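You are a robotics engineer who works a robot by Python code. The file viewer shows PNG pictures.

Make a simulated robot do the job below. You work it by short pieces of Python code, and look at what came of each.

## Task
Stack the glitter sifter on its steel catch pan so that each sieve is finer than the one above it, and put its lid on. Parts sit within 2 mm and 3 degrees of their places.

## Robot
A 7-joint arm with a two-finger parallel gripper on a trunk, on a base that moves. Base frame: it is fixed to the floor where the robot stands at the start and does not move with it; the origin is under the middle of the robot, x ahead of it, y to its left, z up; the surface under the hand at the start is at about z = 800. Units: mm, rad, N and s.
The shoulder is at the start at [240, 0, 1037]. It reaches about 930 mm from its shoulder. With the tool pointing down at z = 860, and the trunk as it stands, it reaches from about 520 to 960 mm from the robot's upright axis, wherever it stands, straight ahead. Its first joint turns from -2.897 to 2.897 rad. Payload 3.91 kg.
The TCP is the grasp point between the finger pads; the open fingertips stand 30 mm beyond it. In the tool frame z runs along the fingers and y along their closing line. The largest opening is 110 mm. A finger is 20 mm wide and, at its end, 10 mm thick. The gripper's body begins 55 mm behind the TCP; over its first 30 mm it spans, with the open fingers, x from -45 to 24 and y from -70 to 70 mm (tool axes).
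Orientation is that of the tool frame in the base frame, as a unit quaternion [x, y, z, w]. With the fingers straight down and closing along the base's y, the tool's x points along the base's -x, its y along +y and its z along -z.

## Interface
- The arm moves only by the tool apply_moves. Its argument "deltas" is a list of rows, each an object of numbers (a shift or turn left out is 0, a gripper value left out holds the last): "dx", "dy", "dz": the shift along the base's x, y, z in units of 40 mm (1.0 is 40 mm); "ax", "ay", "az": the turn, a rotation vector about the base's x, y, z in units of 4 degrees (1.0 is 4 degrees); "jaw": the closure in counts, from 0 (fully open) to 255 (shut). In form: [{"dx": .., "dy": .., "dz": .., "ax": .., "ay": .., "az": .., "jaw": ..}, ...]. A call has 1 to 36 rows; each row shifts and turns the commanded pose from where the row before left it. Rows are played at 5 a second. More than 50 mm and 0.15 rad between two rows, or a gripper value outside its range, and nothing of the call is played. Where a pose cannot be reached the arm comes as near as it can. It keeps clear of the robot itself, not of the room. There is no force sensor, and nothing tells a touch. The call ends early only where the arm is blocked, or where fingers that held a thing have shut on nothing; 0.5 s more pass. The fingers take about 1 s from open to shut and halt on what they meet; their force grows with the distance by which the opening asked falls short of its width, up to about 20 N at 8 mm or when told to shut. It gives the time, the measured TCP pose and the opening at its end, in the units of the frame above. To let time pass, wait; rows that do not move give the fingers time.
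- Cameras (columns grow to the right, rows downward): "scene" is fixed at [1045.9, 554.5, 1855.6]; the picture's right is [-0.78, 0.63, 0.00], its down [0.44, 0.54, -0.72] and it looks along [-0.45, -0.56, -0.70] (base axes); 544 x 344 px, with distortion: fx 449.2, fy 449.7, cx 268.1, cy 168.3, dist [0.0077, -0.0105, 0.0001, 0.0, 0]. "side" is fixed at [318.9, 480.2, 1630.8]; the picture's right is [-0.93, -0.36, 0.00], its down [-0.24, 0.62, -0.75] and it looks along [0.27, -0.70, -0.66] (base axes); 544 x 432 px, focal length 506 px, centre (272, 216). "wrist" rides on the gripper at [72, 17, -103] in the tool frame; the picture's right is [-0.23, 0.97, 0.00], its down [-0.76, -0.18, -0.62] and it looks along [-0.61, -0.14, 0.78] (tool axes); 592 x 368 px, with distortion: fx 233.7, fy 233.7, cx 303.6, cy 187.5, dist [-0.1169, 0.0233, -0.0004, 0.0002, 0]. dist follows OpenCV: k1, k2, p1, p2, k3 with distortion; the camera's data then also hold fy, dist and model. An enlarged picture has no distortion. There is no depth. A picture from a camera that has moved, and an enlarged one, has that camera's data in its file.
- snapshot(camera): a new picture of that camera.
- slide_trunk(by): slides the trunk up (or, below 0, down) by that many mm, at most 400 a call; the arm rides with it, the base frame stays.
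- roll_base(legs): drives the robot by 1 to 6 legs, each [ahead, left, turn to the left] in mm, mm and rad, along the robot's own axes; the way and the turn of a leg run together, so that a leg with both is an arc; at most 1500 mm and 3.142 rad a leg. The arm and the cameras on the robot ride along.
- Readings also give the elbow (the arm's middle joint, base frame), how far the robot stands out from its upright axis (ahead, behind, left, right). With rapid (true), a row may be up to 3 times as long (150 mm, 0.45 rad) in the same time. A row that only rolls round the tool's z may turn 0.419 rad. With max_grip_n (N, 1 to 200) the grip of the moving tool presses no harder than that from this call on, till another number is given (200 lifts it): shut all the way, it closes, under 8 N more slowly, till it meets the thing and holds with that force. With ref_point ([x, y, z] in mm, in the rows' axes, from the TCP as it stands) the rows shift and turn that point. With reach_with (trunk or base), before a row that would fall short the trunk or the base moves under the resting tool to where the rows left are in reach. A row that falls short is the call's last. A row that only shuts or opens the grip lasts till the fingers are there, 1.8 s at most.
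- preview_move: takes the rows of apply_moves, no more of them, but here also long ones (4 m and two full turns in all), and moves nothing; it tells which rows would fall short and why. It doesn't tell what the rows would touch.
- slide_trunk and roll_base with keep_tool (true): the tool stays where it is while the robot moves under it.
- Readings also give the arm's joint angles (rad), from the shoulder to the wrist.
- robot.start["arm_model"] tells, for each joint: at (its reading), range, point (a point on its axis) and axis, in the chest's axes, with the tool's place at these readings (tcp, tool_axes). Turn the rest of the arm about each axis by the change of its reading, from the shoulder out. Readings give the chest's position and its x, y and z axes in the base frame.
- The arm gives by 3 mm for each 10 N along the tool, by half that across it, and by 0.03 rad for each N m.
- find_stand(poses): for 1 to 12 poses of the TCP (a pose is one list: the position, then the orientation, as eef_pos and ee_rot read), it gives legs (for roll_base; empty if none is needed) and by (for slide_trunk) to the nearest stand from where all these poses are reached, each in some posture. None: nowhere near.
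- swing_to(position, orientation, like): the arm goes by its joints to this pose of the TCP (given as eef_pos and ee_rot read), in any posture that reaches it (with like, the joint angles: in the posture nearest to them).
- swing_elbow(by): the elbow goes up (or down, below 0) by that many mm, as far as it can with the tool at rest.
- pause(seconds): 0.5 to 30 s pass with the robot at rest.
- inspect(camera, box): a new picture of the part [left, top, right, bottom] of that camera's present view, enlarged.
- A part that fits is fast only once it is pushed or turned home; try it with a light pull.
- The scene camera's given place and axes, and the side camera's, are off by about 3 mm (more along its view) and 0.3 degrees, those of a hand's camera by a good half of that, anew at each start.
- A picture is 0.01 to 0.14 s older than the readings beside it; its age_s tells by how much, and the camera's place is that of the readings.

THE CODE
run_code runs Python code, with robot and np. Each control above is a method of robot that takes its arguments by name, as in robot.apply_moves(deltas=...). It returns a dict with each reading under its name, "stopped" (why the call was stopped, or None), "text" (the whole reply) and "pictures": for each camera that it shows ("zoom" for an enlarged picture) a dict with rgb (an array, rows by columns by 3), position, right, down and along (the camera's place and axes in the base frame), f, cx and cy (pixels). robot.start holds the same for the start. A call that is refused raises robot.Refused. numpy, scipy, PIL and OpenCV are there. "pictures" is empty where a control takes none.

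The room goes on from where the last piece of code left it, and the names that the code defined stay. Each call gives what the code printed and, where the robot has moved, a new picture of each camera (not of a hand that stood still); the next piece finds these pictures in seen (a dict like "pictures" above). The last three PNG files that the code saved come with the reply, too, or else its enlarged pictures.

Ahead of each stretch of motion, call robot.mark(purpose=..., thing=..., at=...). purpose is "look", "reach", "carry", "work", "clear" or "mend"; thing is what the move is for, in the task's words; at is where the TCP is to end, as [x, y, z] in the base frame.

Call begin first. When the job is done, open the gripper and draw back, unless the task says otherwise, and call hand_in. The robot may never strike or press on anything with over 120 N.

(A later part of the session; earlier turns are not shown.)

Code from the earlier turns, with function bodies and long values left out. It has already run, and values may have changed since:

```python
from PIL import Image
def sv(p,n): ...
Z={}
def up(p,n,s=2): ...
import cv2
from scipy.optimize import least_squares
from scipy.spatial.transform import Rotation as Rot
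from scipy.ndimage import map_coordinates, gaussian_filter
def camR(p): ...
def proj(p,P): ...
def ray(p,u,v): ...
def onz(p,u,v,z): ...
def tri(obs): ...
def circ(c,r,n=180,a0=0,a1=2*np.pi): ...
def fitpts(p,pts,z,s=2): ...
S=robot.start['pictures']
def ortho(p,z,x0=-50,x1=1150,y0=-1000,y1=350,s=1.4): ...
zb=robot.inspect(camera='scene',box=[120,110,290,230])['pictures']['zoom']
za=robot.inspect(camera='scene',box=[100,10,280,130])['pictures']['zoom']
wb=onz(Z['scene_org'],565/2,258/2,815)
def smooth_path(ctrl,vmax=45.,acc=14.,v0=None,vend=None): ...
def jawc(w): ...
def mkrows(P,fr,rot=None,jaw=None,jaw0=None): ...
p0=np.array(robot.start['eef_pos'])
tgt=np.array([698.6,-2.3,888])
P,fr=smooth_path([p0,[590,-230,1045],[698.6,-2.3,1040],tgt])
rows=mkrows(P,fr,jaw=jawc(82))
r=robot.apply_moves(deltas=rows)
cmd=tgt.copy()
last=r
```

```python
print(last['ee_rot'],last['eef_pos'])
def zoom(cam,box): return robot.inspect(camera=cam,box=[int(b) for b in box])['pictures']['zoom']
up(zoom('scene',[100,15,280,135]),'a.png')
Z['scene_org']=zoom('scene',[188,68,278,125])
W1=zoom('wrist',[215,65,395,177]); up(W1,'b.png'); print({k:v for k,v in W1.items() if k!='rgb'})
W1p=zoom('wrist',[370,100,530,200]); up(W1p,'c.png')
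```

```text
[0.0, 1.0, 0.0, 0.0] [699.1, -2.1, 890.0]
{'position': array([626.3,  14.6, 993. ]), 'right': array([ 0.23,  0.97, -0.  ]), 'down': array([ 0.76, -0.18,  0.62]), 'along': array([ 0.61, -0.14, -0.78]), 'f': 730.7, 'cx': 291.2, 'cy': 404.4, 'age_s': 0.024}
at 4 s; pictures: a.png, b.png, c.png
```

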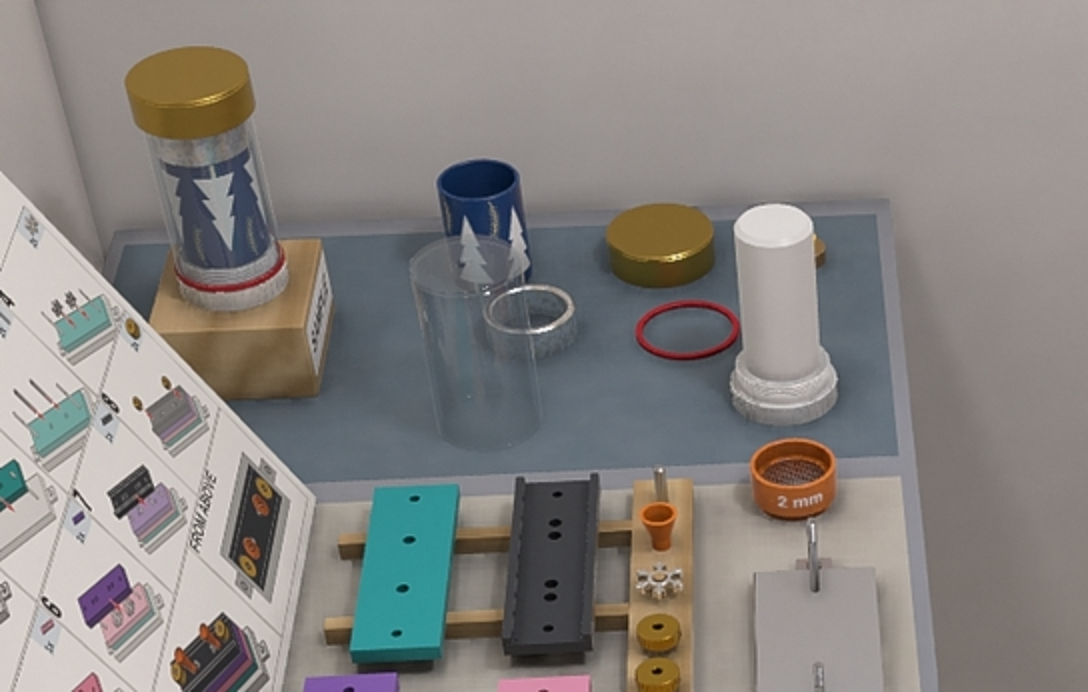

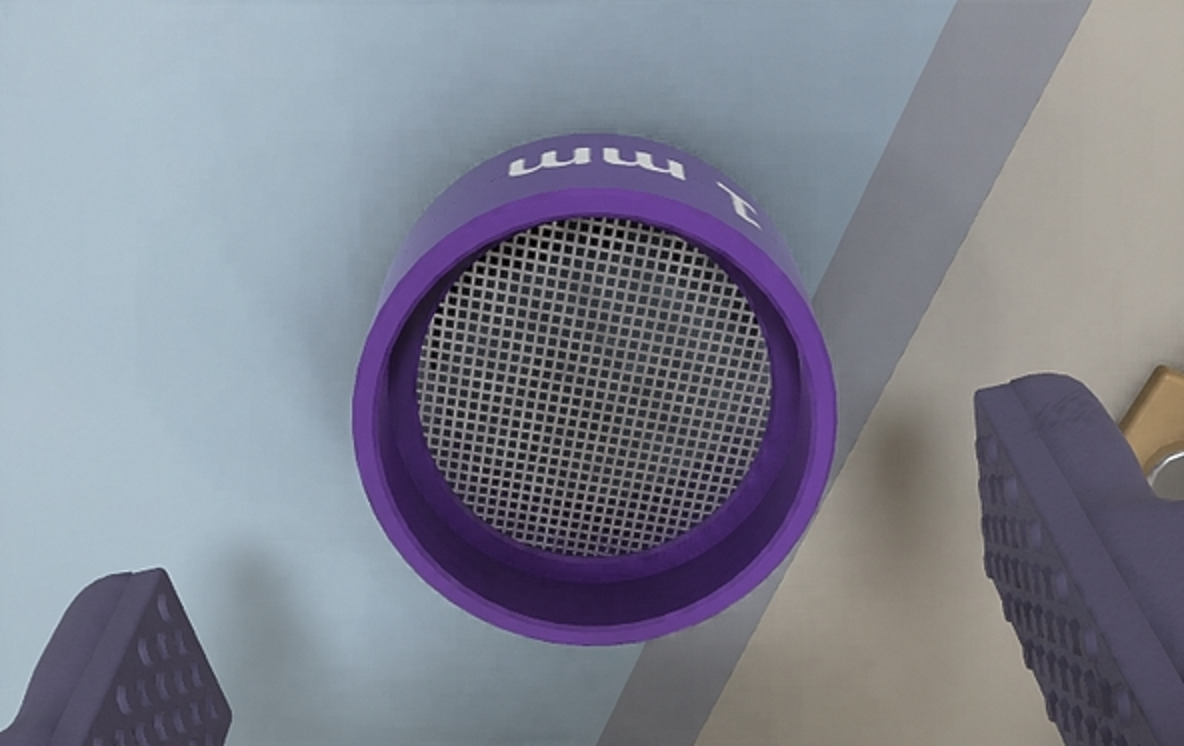

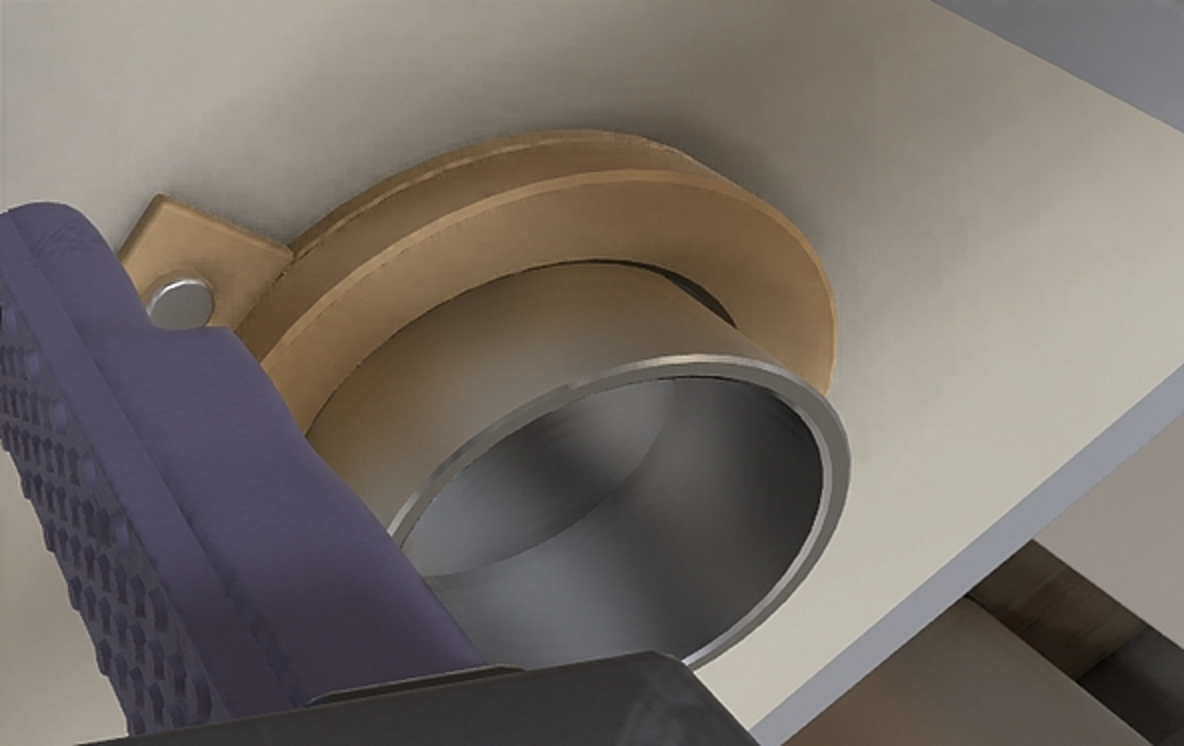

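```python
def ring(x,r,t,dz=0):
    P=np.c_[r*np.cos(t),r*np.sin(t),np.full(len(t),dz)]
    if len(x)>3: P=Rot.from_rotvec([x[3],x[4],0]).apply(P)
    return P+np.asarray(x[:3])
def edges(p,x,r,t,dz=0,w=5,sig=0.7,thr=3):
    im=gaussian_filter(p['rgb'].astype(float),(sig,sig,0))
    a=proj(p,ring(x,r,t,dz)); b=proj(p,ring(x,r,t+1e-3,dz)); tg=b-a; tg/=np.linalg.norm(tg,axis=1)[:,None]; n=np.c_[tg[:,1],-tg[:,0]]
    s=np.arange(-w,w+.01,.25); out=[]
    H,Wd=im.shape[:2]
    for i in range(len(t)):
        q=a[i]+s[:,None]*n[i]
        if q.min()<1 or q[:,0].max()>Wd-2 or q[:,1].max()>H-2: continue
        v=np.stack([map_coordinates(im[:,:,c],[q[:,1]-.5,q[:,0]-.5],order=1) for c in range(3)],1)
        g=np.linalg.norm(v[4:]-v[:-4],axis=1); k=g.argmax()
        if g[k]<thr or k==0 or k==len(g)-1: continue
        out.append((t[i],*q[k+2],*n[i]))
    return np.array(out).reshape(-1,5)
def fitring(specs,x0,ws=(6,3,2),fixz=None):
    """specs: (pic,r,dz,t)"""
    x=np.array(x0,float)
    for w in ws:
        E=[edges(p,x,r,t,dz,w) for p,r,dz,t in specs]
        def f(x):
            o=[((proj(p,ring(x,r,e[:,0],dz))-e[:,1:3])*e[:,3:5]).sum(1) for (p,r,dz,t),e in zip(specs,E) if len(e)]
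            if fixz is not None: o.append([(x[2]-fixz)*1000])
            return np.concatenate(o)
        s=least_squares(f,x,loss='soft_l1',f_scale=0.4); x=s.x
    return x,float(np.median(np.abs(s.fun))),len(s.fun)
def draw(p,rings,n,s=2):
    im=cv2.resize(p['rgb'],None,fx=s,fy=s,interpolation=cv2.INTER_CUBIC)
    cols=[(255,255,0),(255,0,0),(0,255,0),(0,255,255),(255,0,255),(255,255,255)]
    for j,(x,r,dz) in enumerate(rings):
        for u,v in proj(p,ring(x,r,np.radians(np.arange(0,360,4)),dz)):
            if abs(u)<5000 and abs(v)<5000: cv2.circle(im,(int(u*s),int(v*s)),1,cols[j%6],-1)
    Image.fromarray(im).save(n)
A=lambda a,b,st=2: np.radians(np.arange(a,b,st))
full=A(0,360)
print(fitpts(W1,[(353,415),(596,188),(837,410),(595,646)],832.),fitpts(W1,[(376,415),(596,216),(814,410),(595,627)],832.9))
x,_,_=fitring([(W1,26,0,full)],[*fitpts(W1,[(376,415),(596,216),(814,410),(595,627)],832.9)[0][:2],832.9],ws=(3,2,2))
print('wrist in',fitring([(W1,26,0,full)],x,ws=(2,2)))
print('wrist out',fitring([(W1,29,-0.8,A(-120,95))],x,ws=(3,2)))
print('wrist tilt',fitring([(W1,26,0,full)],[*x,0,0],ws=(2,2)))
draw(W1,[(x,26,0),(x,29,-0.8),(x,29,-24)],'a.png')
for n,k,x0 in [('purple','sv',[698.6,-1.1,832.9]),('teal','sv',[793.8,-32.8,832.9]),('pan','pan',[762.7,118,842.4]),('org','org',[235.1,-662.3,832.9])]:
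    a=fitring([(Z['side_'+k],26,0,full)],x0,ws=(3,2,2),fixz=x0[2]); 
    b=fitring([(Z['scene_'+k],26,0,full)],np.array(x0)+[0.3,-2.3,0],ws=(4,2,2),fixz=x0[2]); print(n,a,b)
with np.printoptions(precision=4): print(camR(W1),camR(S['wrist']),camR(seen['wrist']),seen['wrist']['position'],last['pictures']['wrist']['position'])
print(fitpts(W1p,[(402,545),(690,377),(823,480),(675,657),(530,420),(770,585)],842.4))
up(zoom('scene',[210,40,270,78]),'b.png')
```

```text
(array([697.76,  -0.76,  28.28]), np.float64(0.032843090098452876)) (array([697.34,  -0.67,  25.38]), np.float64(0.08500314751639948))
wrist in (array([697.94,  -0.84, 832.21]), 0.24144208585812094, 137)
wrist out (array([699.5 ,  -1.16, 828.89]), 0.18027411978177457, 108)
wrist tilt (array([697.93,  -0.85, 832.24,   0.  ,   0.  ]), 0.23522597092941566, 138)
purple (array([698.53,  -1.02, 832.9 ]), 0.26244172556567924, 153) (array([697.89,  -4.57, 832.9 ]), 0.23189971035001372, 167)
teal (array([793.81, -32.81, 832.9 ]), 0.26489650752461824, 171) (array([793.41, -35.82, 832.9 ]), 0.23879816978570384, 175)
pan (array([762.66, 118.23, 842.4 ]), 0.24298276544218492, 172) (array([762.42, 115.28, 842.4 ]), 0.2599358911170047, 174)
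org (array([ 235.  , -662.64,  832.9 ]), 0.26041674349157296, 180) (array([ 234.51, -666.39,  832.9 ]), 0.3326654467049386, 92)
Traceback (most recent call last):
  File "code10", line 48, in <module>
    with np.printoptions(precision=4): print(camR(W1),camR(S['wrist']),camR(seen['wrist']),seen['wrist']['position'],last['pictures']['wrist']['position'])
                                                                                                                     ~~~~~~~~~~~~~~~~^^^^^^^^^
KeyError: 'wrist'
at 4 s; pictures: a.png
```

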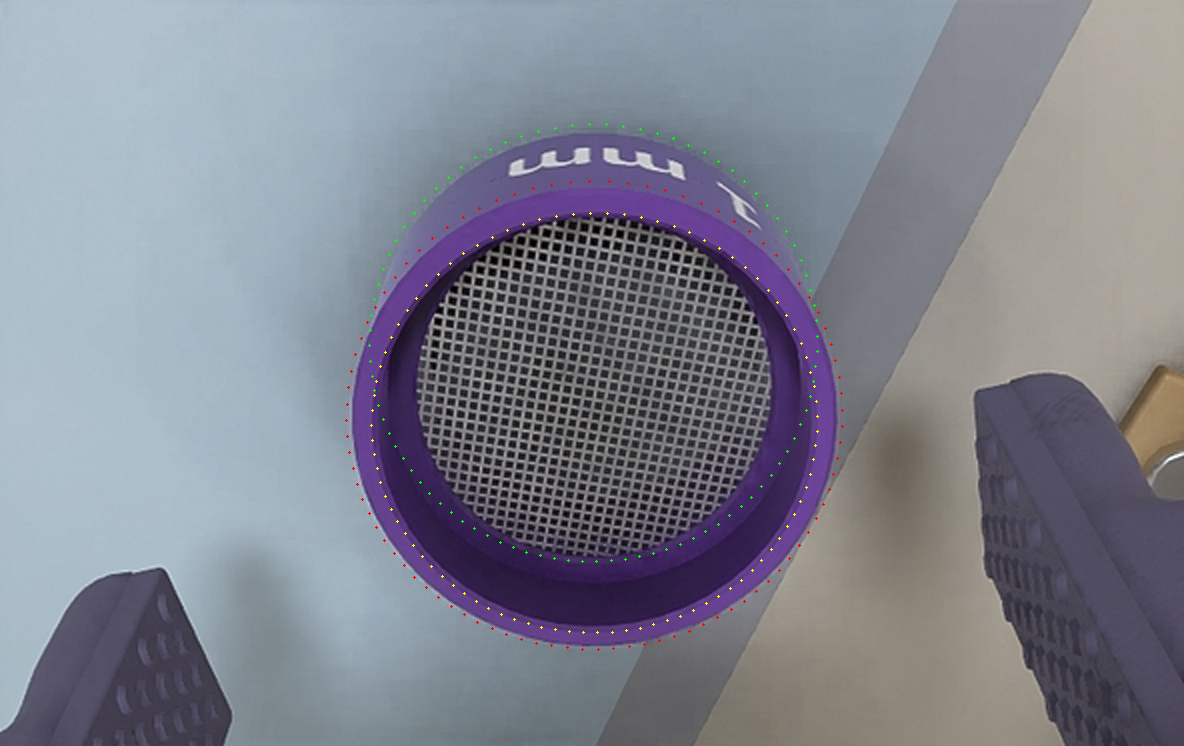

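```python
x=np.array([699.5,-1.16,828.9])
print('wrist in',fitring([(W1,26,0,full)],x,ws=(3,2,2)))
print('wrist both',fitring([(W1,26,0,full),(W1,29,-0.8,full)],x,ws=(3,2,2)))
with np.printoptions(precision=4):
    print('tilt',fitring([(W1,26,0,full),(W1,29,-0.8,full)],[*x,0,0],ws=(3,2,2)))
    print(camR(W1),camR(S['wrist']),sep='\n')
x=fitring([(W1,26,0,full),(W1,29,-0.8,full)],x,ws=(3,2,2))[0]; pur_w1=x
draw(W1,[(x,26,0),(x,29,-0.8),(x,29,-24)],'a.png')
for z in (842.4,840,838): print(z,fitpts(W1p,[(402,545),(690,377),(823,480),(675,657),(530,420),(770,585)],z))
for z in (856,858,860,862):
    c=np.array([onz(W1,u/2,v/2,z) for u,v in [(162,568),(231,716),(976,392),(986,575)]]); print(z,c.ravel(),c.mean(0),c[2:,1].mean()-c[:2,1].mean())
up(zoom('scene',[210,40,270,78]),'b.png')
Zs=zoom('scene',[195,237,285,294]); up(Zs,'c.png')
```

```text
wrist in (array([699.65,  -1.21, 827.74]), 0.23423336277134302, 162)
wrist both (array([699.57,  -1.2 , 828.32]), 0.5145906100774447, 342)
tilt (array([699.5979,  -1.206 , 828.2322,   0.    ,  -0.0038]), 0.496611381424661, 340)
[[ 0.229   0.9734 -0.0003]
 [ 0.7612 -0.1789  0.6233]
 [ 0.6066 -0.143  -0.782 ]]
[[ 0.2271  0.9739  0.0001]
 [ 0.7621 -0.1778  0.6225]
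 [ 0.6062 -0.1413 -0.7827]]
842.4 (array([758.76, 114.69,  24.8 ]), np.float64(0.25704925972799586))
840 (array([760.87, 116.29,  25.2 ]), np.float64(0.2611456618802741))
838 (array([762.63, 117.61,  25.53]), np.float64(0.2645593302621059))
856 [690.62 -46.35 856.   710.22 -46.39 856.   690.7   38.89 856.   711.45  38.6  856.  ] [700.75  -3.81 856.  ] 85.1101823381902
858 [689.68 -45.46 858.   708.99 -45.5  858.   689.76  38.54 858.   710.21  38.25 858.  ] [699.66  -3.54 858.  ] 83.867697924494
860 [688.74 -44.57 860.   707.77 -44.61 860.   688.82  38.18 860.   708.96  37.9  860.  ] [698.57  -3.27 860.  ] 82.6252135107978
862 [687.8  -43.68 862.   706.54 -43.72 862.   687.88  37.83 862.   707.72  37.54 862.  ] [697.48  -3.01 862.  ] 81.38272909710159
at 4 s; pictures: a.png, b.png, c.png
```

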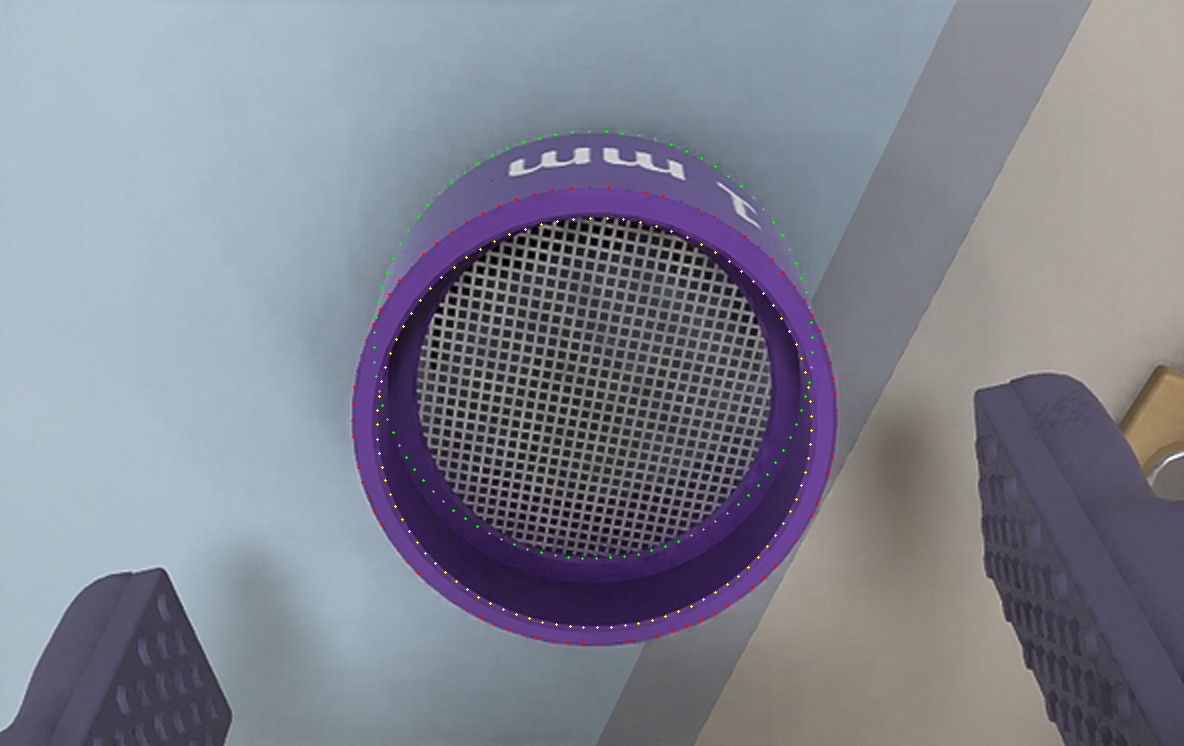

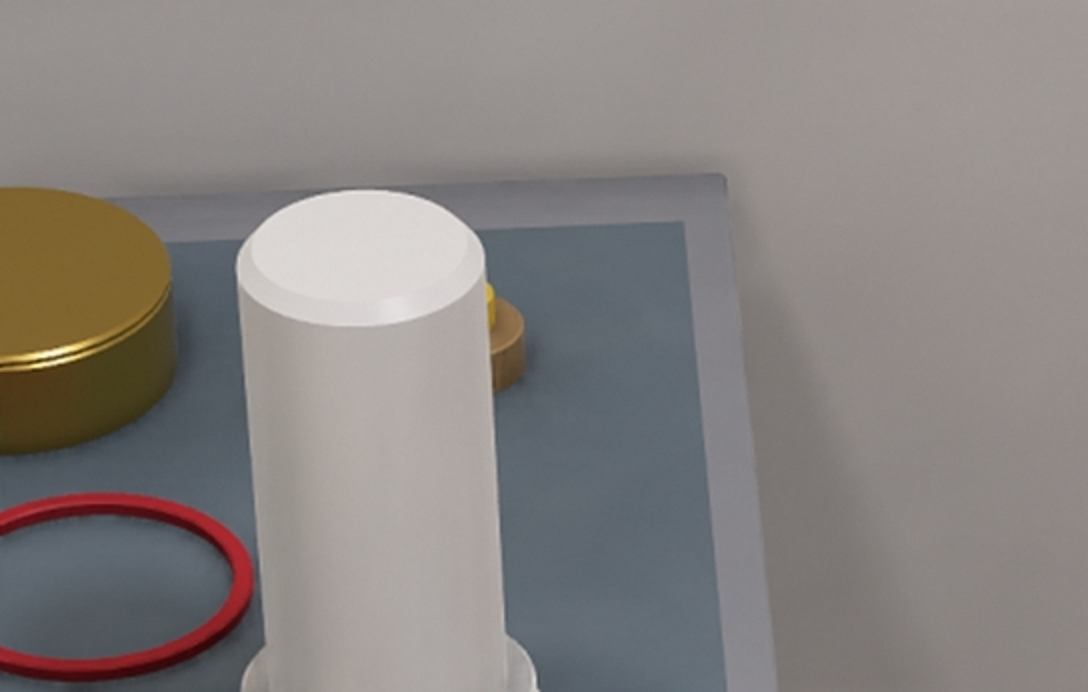

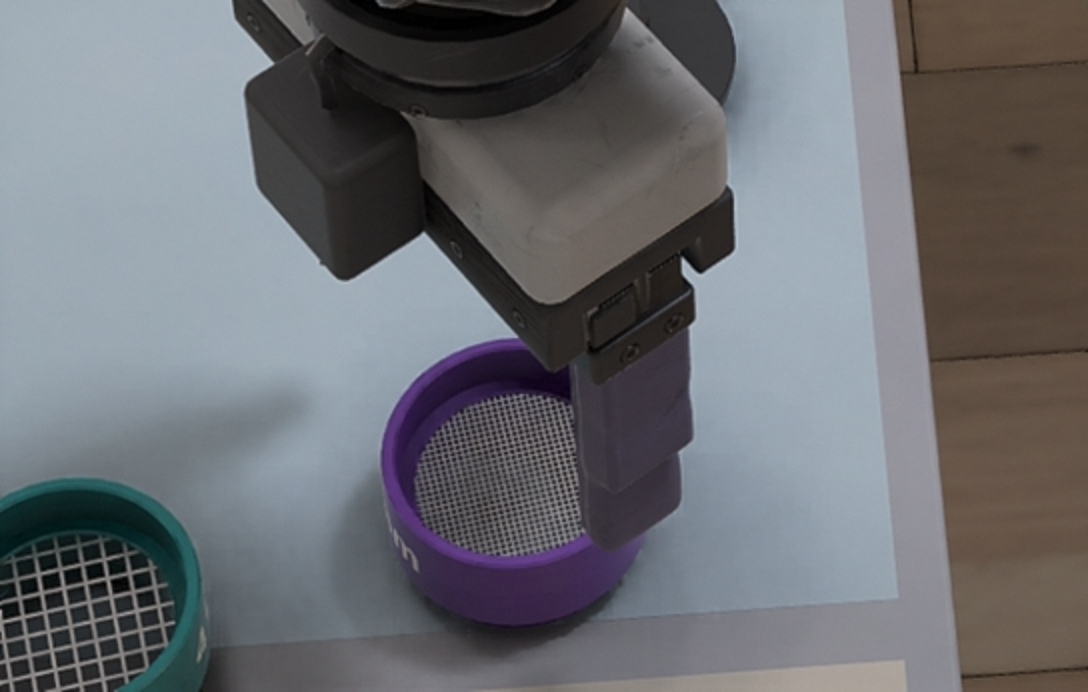

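```python
Fc=camR(W1)@(np.array([698.05,-3.14,861.0])-W1['position'])
def tip(p): return p['position']+Fc@camR(p)
def go(ctrl,jaw=None,rot=None,vmax=45.,acc=14.,v0=None,vend=None,extra=None,pre=None,**kw):
    global cmd,last
    P,fr=smooth_path([cmd]+[np.array(c,float) for c in ctrl],vmax,acc,v0,vend)
    rows=(pre or [])+mkrows(P,fr,rot=rot,jaw=jaw)+(extra or [])
    last=robot.apply_moves(deltas=rows,**kw); cmd=P[-1].copy()
    print('rows',len(rows),'cmd',cmd,'read',last['eef_pos'],last['ee_rot'],'w',last['gripper_width'],'stop',last['stopped'],'t',last['time'],'q',last['joint angles'])
    return last
t=cmd+[1.3,2.0,-51.0]
go([t+[0,0,30],t],vmax=20,acc=8)
W2=zoom('wrist',[200,95,410,225])
x0=tip(W2)+[0,0,19]
print(tip(W2))
a=fitring([(W2,29,-0.8,np.r_[A(-50,50),A(130,230)]),(W2,26,0,full)],x0,ws=(8,4,2)); print(a,a[0]-tip(W2))
x=a[0]; draw(W2,[(x,26,0),(x,29,-0.8),(x,29,-23.3)],'a.png')
```

```text
rows 6 cmd [699.9  -0.3 837. ] read [698.5, 0.2, 838.0] [0.0, 1.0, 0.0, 0.0] w 81.8 stop None t 5.6 q [-0.981, 1.616, 1.585, 1.962, 1.534, 1.541, 2.162]
[696.92  -1.11 808.7 ]
(array([695.41,  -1.04, 829.95]), 0.5310370534861182, 119) [-1.51  0.06 21.25]
at 6 s; pictures: scene, wrist, side, a.png
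```

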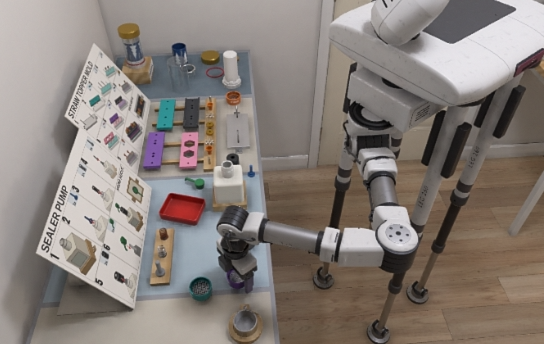

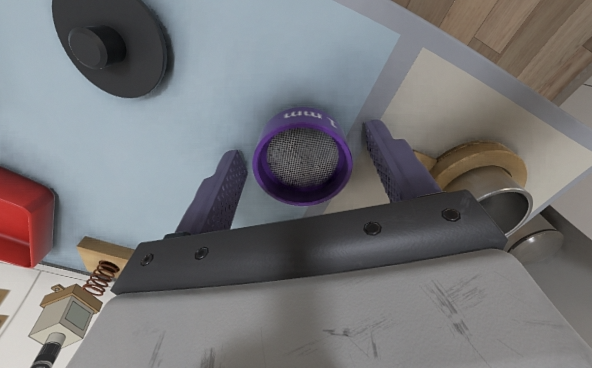

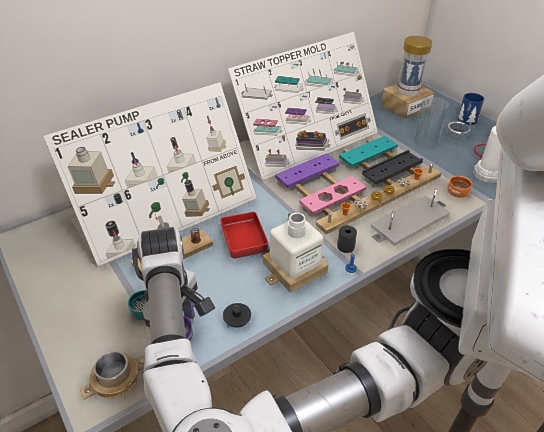

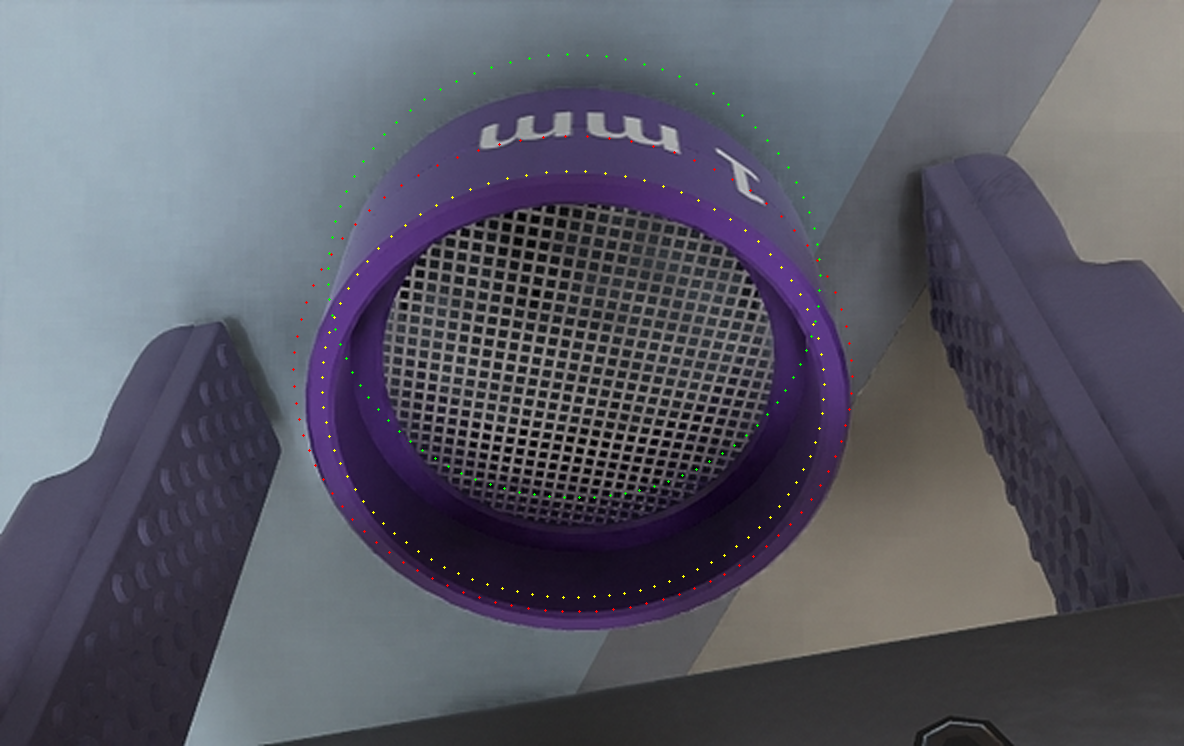

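```python
def gradim(p,sig):
    im=p['rgb'].astype(float)
    gx=gaussian_filter(im,(sig,sig,0),order=(0,1,0)); gy=gaussian_filter(im,(sig,sig,0),order=(1,0,0))
    return gx.astype('f4'),gy.astype('f4')
def coarse(specs,x0,R=5,Rz=6,st=0.25,stz=0.75,sig=1.3):
    p=specs[0][0]; gx,gy=gradim(p,sig); x0=np.array(x0,float)
    d=(x0-p['position']); d=d/abs(d[2])
    pts=np.concatenate([ring([0,0,0],r,t[::2],dz) for _,r,dz,t in specs]); pts2=np.concatenate([ring([0,0,0],r,t[::2]+1e-3,dz) for _,r,dz,t in specs])
    tg=proj(p,pts2+x0)-proj(p,pts+x0); tg/=np.linalg.norm(tg,axis=1)[:,None]
    g=np.arange(-R,R+.01,st); G=np.array([(a,b,0) for a in g for b in g]); best=(-1,None)
    for dz in np.arange(-Rz,Rz+.01,stz):
        C=x0+d*dz+G; uv=(proj(p,(C[:,None]+pts[None]).reshape(-1,3))-.5).reshape(len(G),-1,2).astype('f4')
        a=cv2.remap(gx,uv[...,0],uv[...,1],cv2.INTER_LINEAR); b=cv2.remap(gy,uv[...,0],uv[...,1],cv2.INTER_LINEAR)
        sc=np.sqrt(np.minimum(np.linalg.norm(a*tg[None,:,1,None]-b*tg[None,:,0,None],axis=2),12)).mean(1)
        k=sc.argmax()
        if sc[k]>best[0]: best=(sc[k],C[k])
    return best[1]
RI=25.85
def rim(p,x0,t=full,R=5,Rz=6):
    sp=[(p,29,-0.8,t),(p,RI,0,t)]
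    return fitring(sp,coarse(sp,x0,R,Rz),ws=(2.5,2))
a=rim(W1,pur_w1); print(a,a[0]-tip(W1))
a=rim(W2,tip(W2)+[1,0,19]); print(a,a[0]-tip(W2))
x=a[0]; draw(W2,[(x,RI,0),(x,29,-0.8),(x,29,-23.3)],'a.png')
def toolrot(p): return Rot.from_matrix(camR(p).T@camR(S['wrist'])).as_rotvec()*1000
print(toolrot(W1),toolrot(W2))
```

```text
(array([699.45,  -1.17, 828.66]), 0.4720719273207699, 346) [  1.42   1.97 -32.33]
(array([699.43,  -1.49, 828.61]), 0.46002570322948444, 336) [ 2.51 -0.38 19.9 ]
[-0.64 -0.91 -1.97] [ 0.25  0.22 -0.31]
at 6 s; pictures: a.png
```

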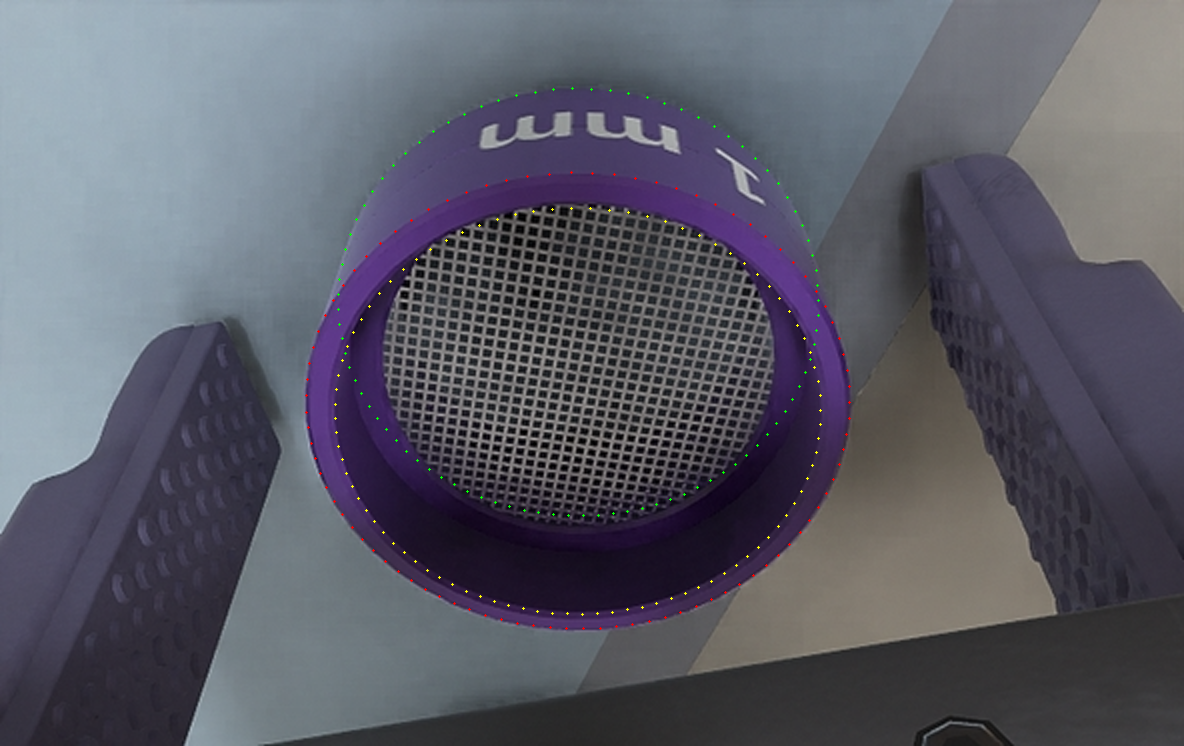

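```python
def rowsmm(ds,jaw=None,**kw):
    global cmd,last
    rows=[dict(dx=float(d[0])/40,dy=float(d[1])/40,dz=float(d[2])/40,**({} if jaw is None else {'jaw':float(jaw)})) for d in ds]
    last=robot.apply_moves(deltas=rows,**kw); cmd=cmd+np.sum(np.array(ds,float),0)
    print('cmd',cmd,'read',last['eef_pos'],last['ee_rot'],'w',last['gripper_width'],'stop',last['stopped'],'t',last['time'])
    return last
rowsmm([[2,0,0]],jaw=255)
BOX=[200,85,410,215]
W3=zoom('wrist',BOX); a=rim(W3,tip(W3)+[1,0,20]); print(a,a[0]-tip(W3)); off=a[0]-tip(W3)
if 53<last['gripper_width']<60:
    t=cmd+np.array([764,118.5,878.5])-a[0]
    robot.mark(purpose='carry',thing='1 mm sieve',at=[765,119.5,871])
    go([cmd+[0,0,85],t+[-10,-20,35],t],vmax=35,acc=11)
    W4=zoom('wrist',BOX); a=rim(W4,tip(W4)+off); print(a,a[0]-tip(W4),toolrot(W4))
    up(W4,'a.png'); Zs=zoom('scene',[200,280,290,337]); up(Zs,'b.png'); Zd=zoom('side',[62,322,152,394]); up(Zd,'c.png')
```

```text
cmd [701.9  -0.3 837. ] read [701.0, -1.6, 837.4] [0.0, 1.0, 0.0, 0.0] w 57.0 stop None t 6.8
(array([700.22,  -0.35, 828.5 ]), 0.48895801654544974, 332) [ 1.02 -0.32 19.79]
rows 9 cmd [765.68 118.55 887.  ] read [763.5, 120.4, 887.1] [0.0, 1.0, 0.0, -0.001] w 57.0 stop None t 8.9 q [-1.052, 1.663, 1.515, 1.646, 1.473, 1.62, 2.545]
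(array([763.02, 119.63, 878.27]), 0.5682776230820437, 321) [ 0.94 -0.31 19.85] [-1.17 -0.92  0.22]
at 9 s; pictures: scene, wrist, side, a.png, b.png, c.png
```

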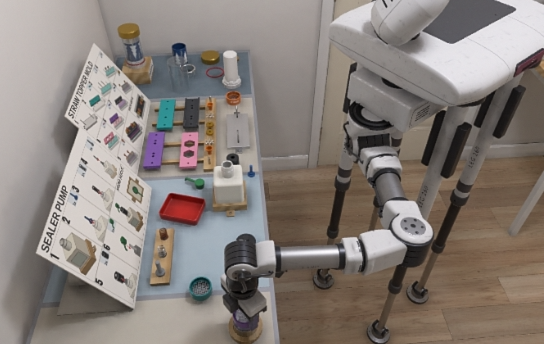

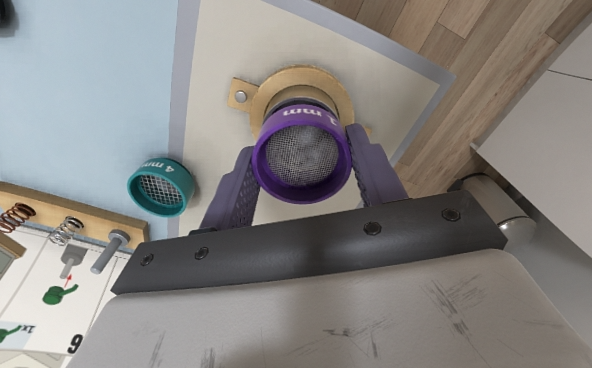

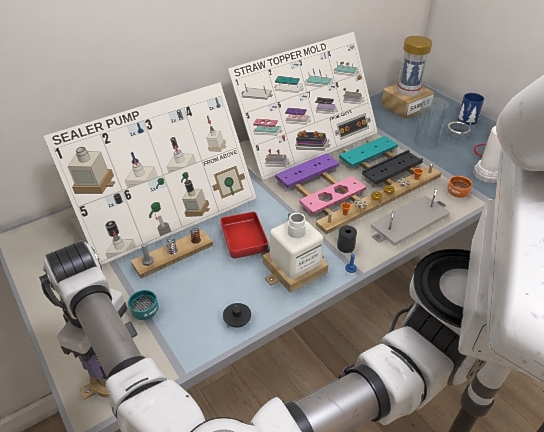

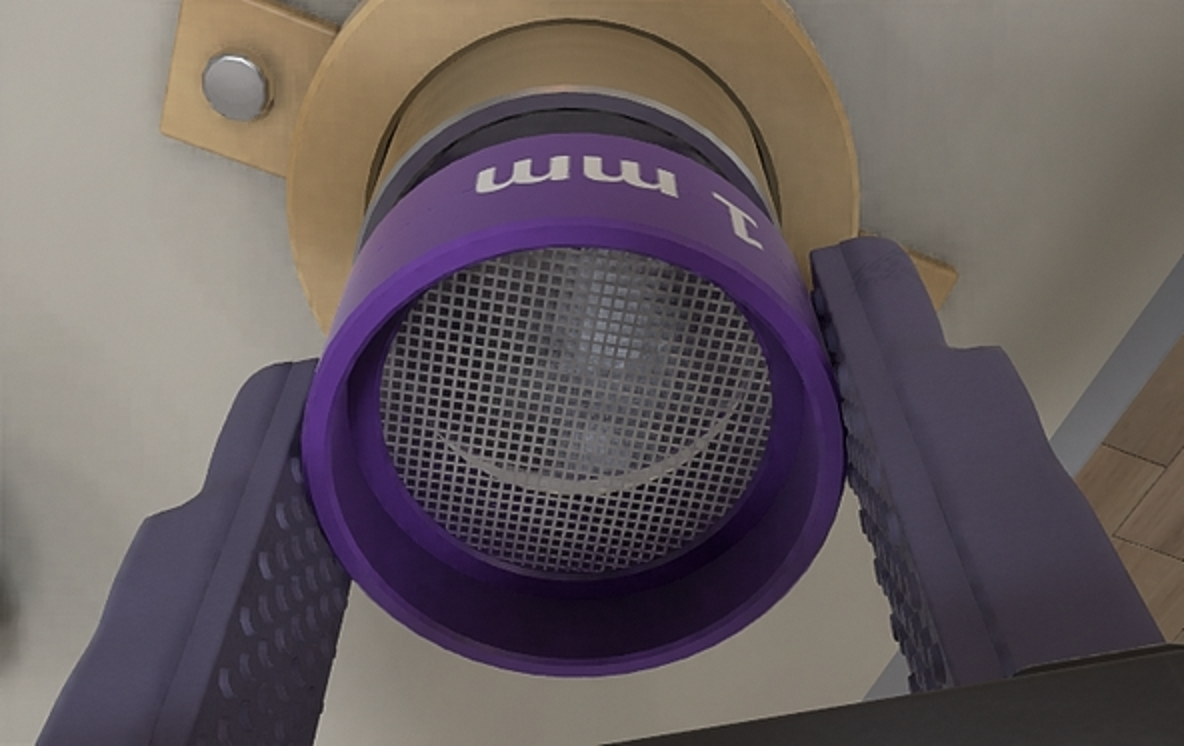

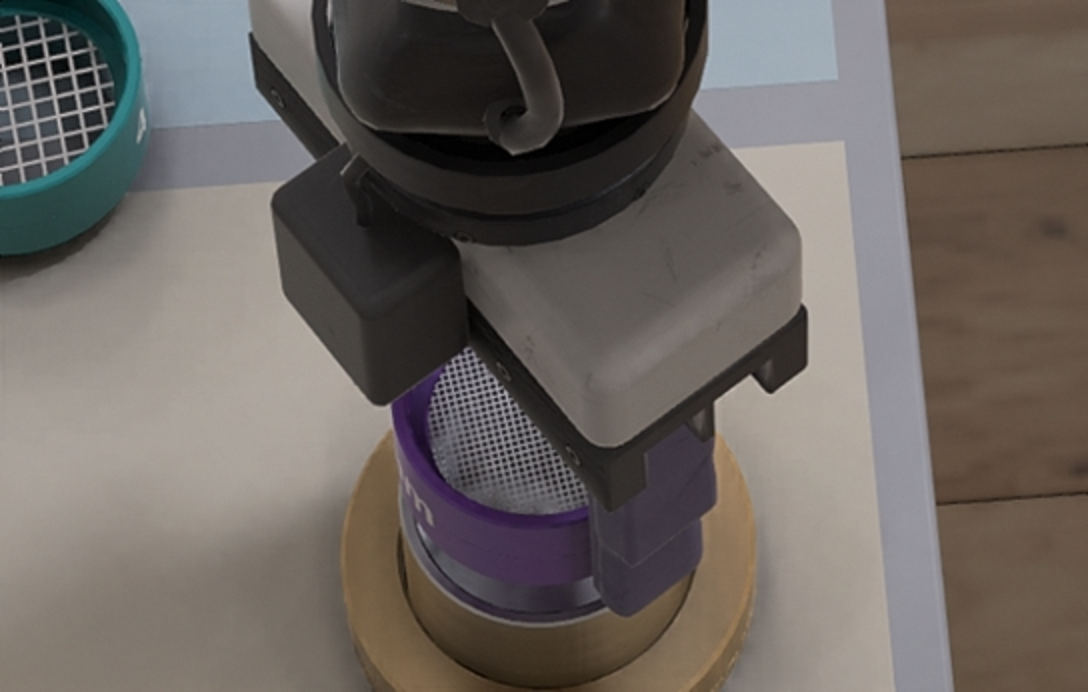

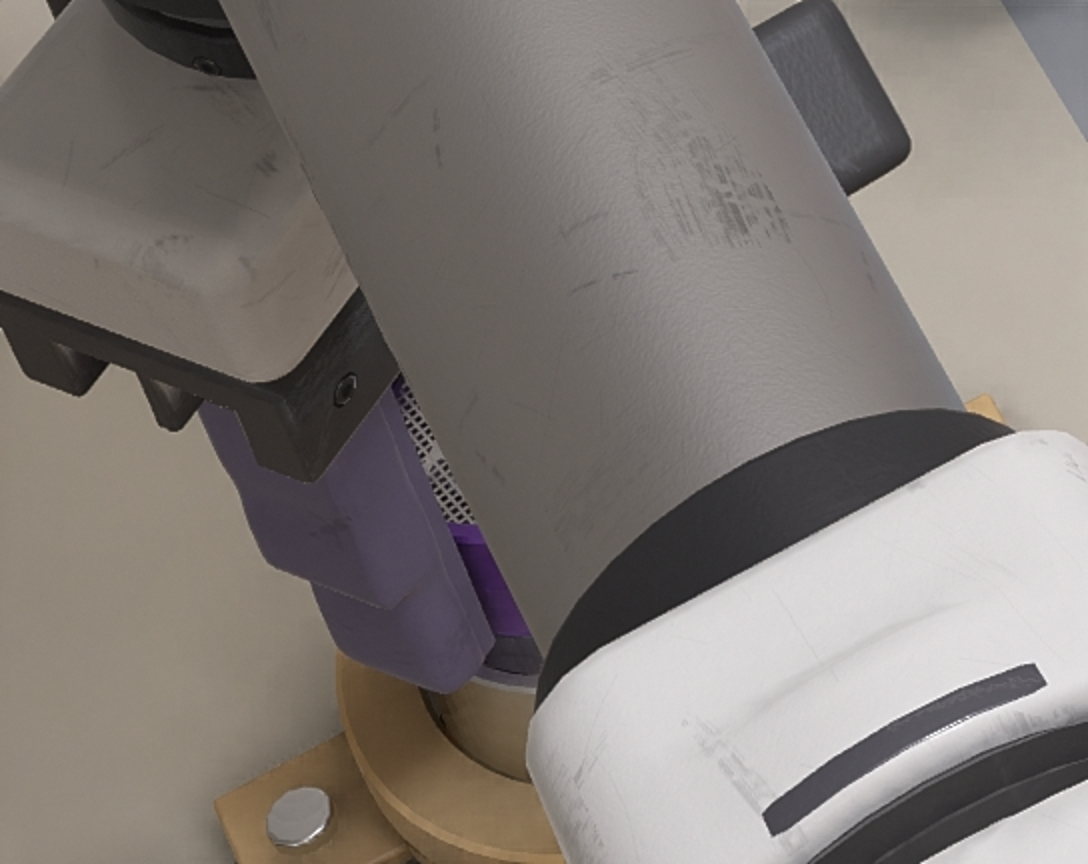

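```python
W4p=zoom('wrist',[240,65,360,140])
pan0=np.array([763.9,118.5,837.3])
sp=[(W1p,29,-0.8,A(30,125))]; print('W1p only',fitring(sp,pan0,ws=(5,3,2),fixz=837.3))
sp=[(W4p,29,-0.8,A(110,235))]
for z in (836.3,837.3,838.3): print('W4 only',fitring(sp,coarse(sp,[763.9,118.5,z],R=1.2,Rz=0,st=0.1),ws=(3,2),fixz=z))
print('screw',tri([(W1p,181/2,305/2),(W4,233/2,88/2)]))
for z in (836.3,837.3,838.3):
    print(z,'W1p out',fitpts(W1p,[(850,465),(692,670),(800,585),(832,403)],z-0.8),'in',fitpts(W1p,[(402,545),(690,377),(823,480),(675,657),(530,420),(770,585)],z))
draw(W4p,[(pan0,26.1,0),(pan0,29,-0.8)],'a.png');draw(W1p,[(pan0,26.1,0),(pan0,29,-0.8)],'b.png')
Wt=zoom('wrist',[105,150,215,220]); a=rim(Wt,[794.7,-32.8,828.6]); print('teal',a); teal_w=a[0]
draw(Wt,[(teal_w,26.1,0),(teal_w,29,-0.8),(teal_w,29,-23.3),(teal_w,25,-32)],'c.png')
```

```text
W1p only (array([765.02, 118.97, 837.3 ]), 0.21987844214903135, 46)
W4 only (array([764.59, 118.45, 836.3 ]), 0.24572009059890626, 64)
W4 only (array([764.32, 118.53, 837.3 ]), 0.4735699585577367, 62)
W4 only (array([764.03, 118.64, 838.3 ]), 0.39451374938129286, 52)
screw (array([734.03,  75.39, 804.19]), [0.03377698549157967, 0.03377698549181831])
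836.3 W1p out (array([765.5 , 119.64,  29.18]), np.float64(0.1855736466694431)) in (array([764.13, 118.74,  25.81]), np.float64(0.26746094850781077))
837.3 W1p out (array([764.62, 118.97,  28.99]), np.float64(0.18439540139021204)) in (array([763.25, 118.08,  25.64]), np.float64(0.2657541141997406))
838.3 W1p out (array([763.73, 118.3 ,  28.81]), np.float64(0.18321715511602576)) in (array([762.37, 117.41,  25.48]), np.float64(0.26404727994024313))
teal (array([794.68, -32.02, 829.08]), 0.35079519834659756, 242)
at 9 s; pictures: a.png, b.png, c.png
```

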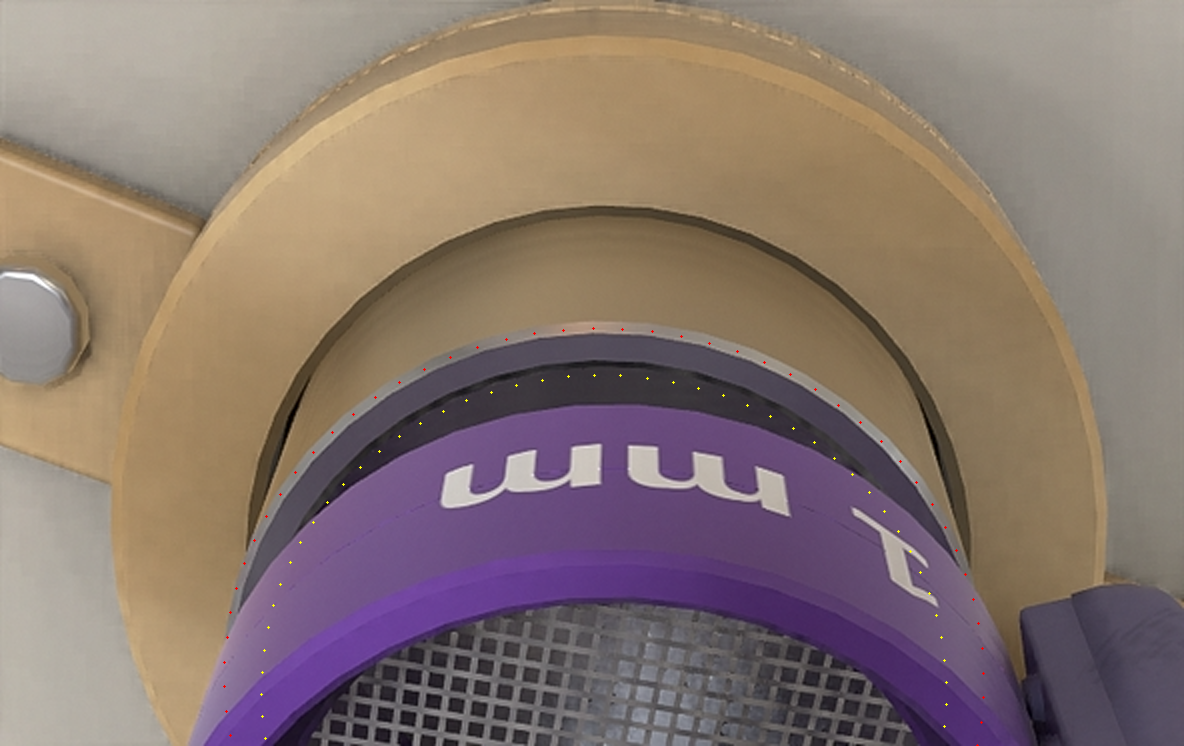

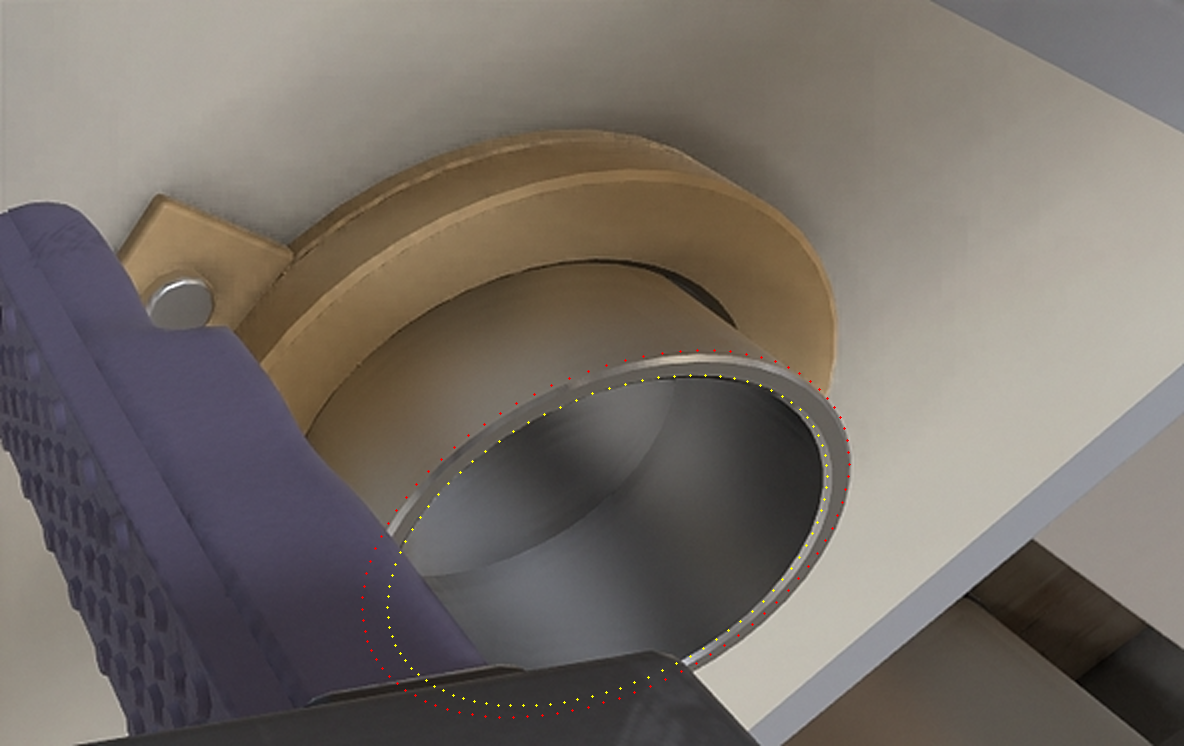

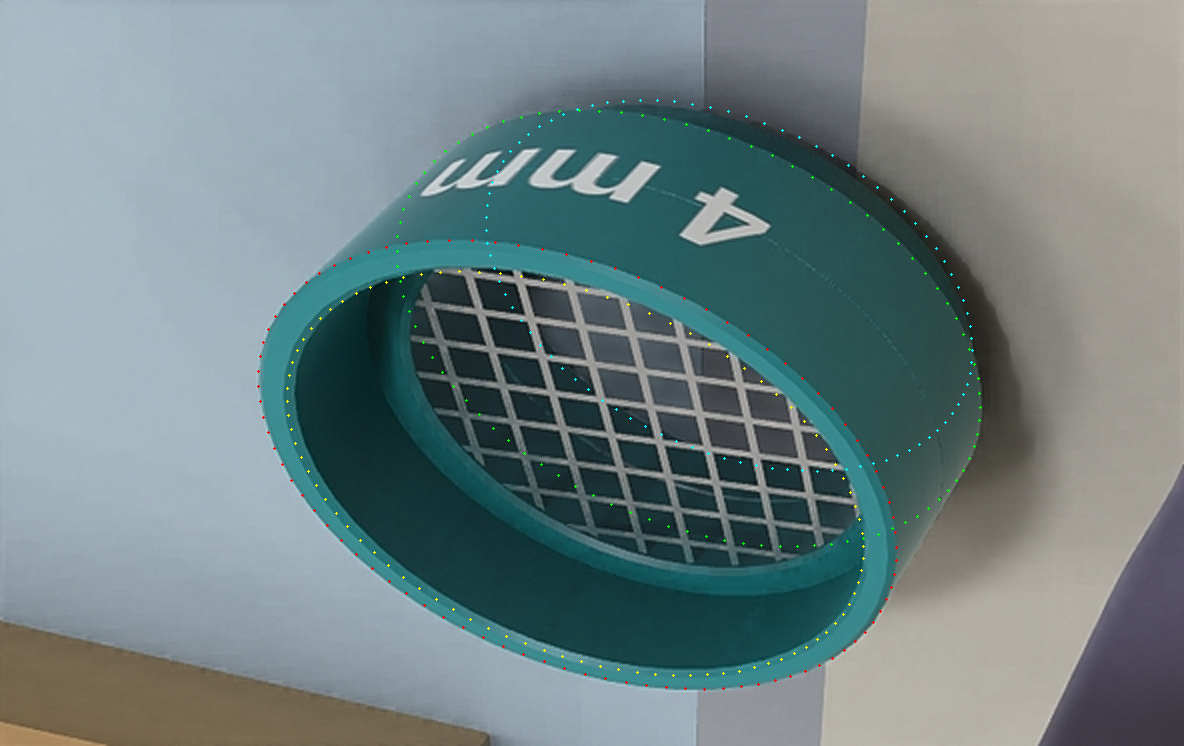

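```python
def rimspec(p,t): return [(p,29,-0.8,t),(p,28.2,0,t),(p,26.3,0,t)]
for z in (836.3,837.3,838.3):
    sp=rimspec(W4p,A(115,230)); print('W4',fitring(sp,coarse(sp,[763.6,118.5,z],R=1.2,Rz=0,st=0.1),ws=(2.5,2),fixz=z))
sp=rimspec(W4p,A(105,240)); c=coarse(sp,[763.6,118.5,837.3],R=1.2,Rz=2,st=0.1,stz=0.25); a=fitring(sp,c,ws=(2.5,2)); print('W4 free',a)
a=fitring(sp+rimspec(W1p,A(30,240)),c,ws=(2,2)); print('joint',a); pan_w=a[0]
def rim(p,x0,t=full,R=5,Rz=6,tilt=False):
    sp=rimspec(p,t); c=coarse(sp,x0,R,Rz); c=coarse(sp,c,0.4,0.8,0.1,0.2,sig=0.8)
    return fitring(sp,[*c,0,0] if tilt else c,ws=(2,1.5))
with np.printoptions(precision=3):
  for w in (W1,W2,W3,W4):
    x0=tip(w)+([1,0,20] if w is not W1 else [1.4,2,-32])
    a=rim(w,x0,R=2,Rz=2); print(a,a[0]-tip(w),rim(w,x0,R=2,Rz=2,tilt=True)[0])
draw(W4p,[(pan_w,26.3,0),(pan_w,29,-0.8),(pan_w,28.2,0),(a[0],29,-23.3),(a[0],29,-.8),(a[0],26.3,0)],'a.png')
```

```text
W4 (array([763.46, 118.62, 836.3 ]), 0.4025450420469364, 135)
W4 (array([763.17, 118.71, 837.3 ]), 0.43144887303312, 132)
W4 (array([762.9 , 118.84, 838.3 ]), 0.34008768803521683, 132)
W4 free (array([763.22, 118.73, 837.15]), 0.4557404166771031, 153)
joint (array([763.04, 118.78, 837.92]), 0.6812167707449512, 294)
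(array([699.297,  -1.158, 829.522]), 0.3437111422809641, 350) [  1.263   1.986 -31.476] [699.202  -1.135 829.799   0.003   0.006]
(array([699.198,  -1.42 , 829.216]), 0.47024003736716513, 400) [ 2.278 -0.312 20.514] [698.968  -1.397 829.663   0.005   0.009]
(array([699.742,  -0.279, 829.51 ]), 0.43323364780741724, 430) [ 0.541 -0.245 20.799] [699.617  -0.267 829.774   0.004   0.006]
(array([762.56 , 119.655, 879.254]), 0.4149576050885646, 403) [ 0.477 -0.287 20.843] [762.573 119.605 879.256   0.006  -0.   ]
at 9 s; pictures: a.png
```

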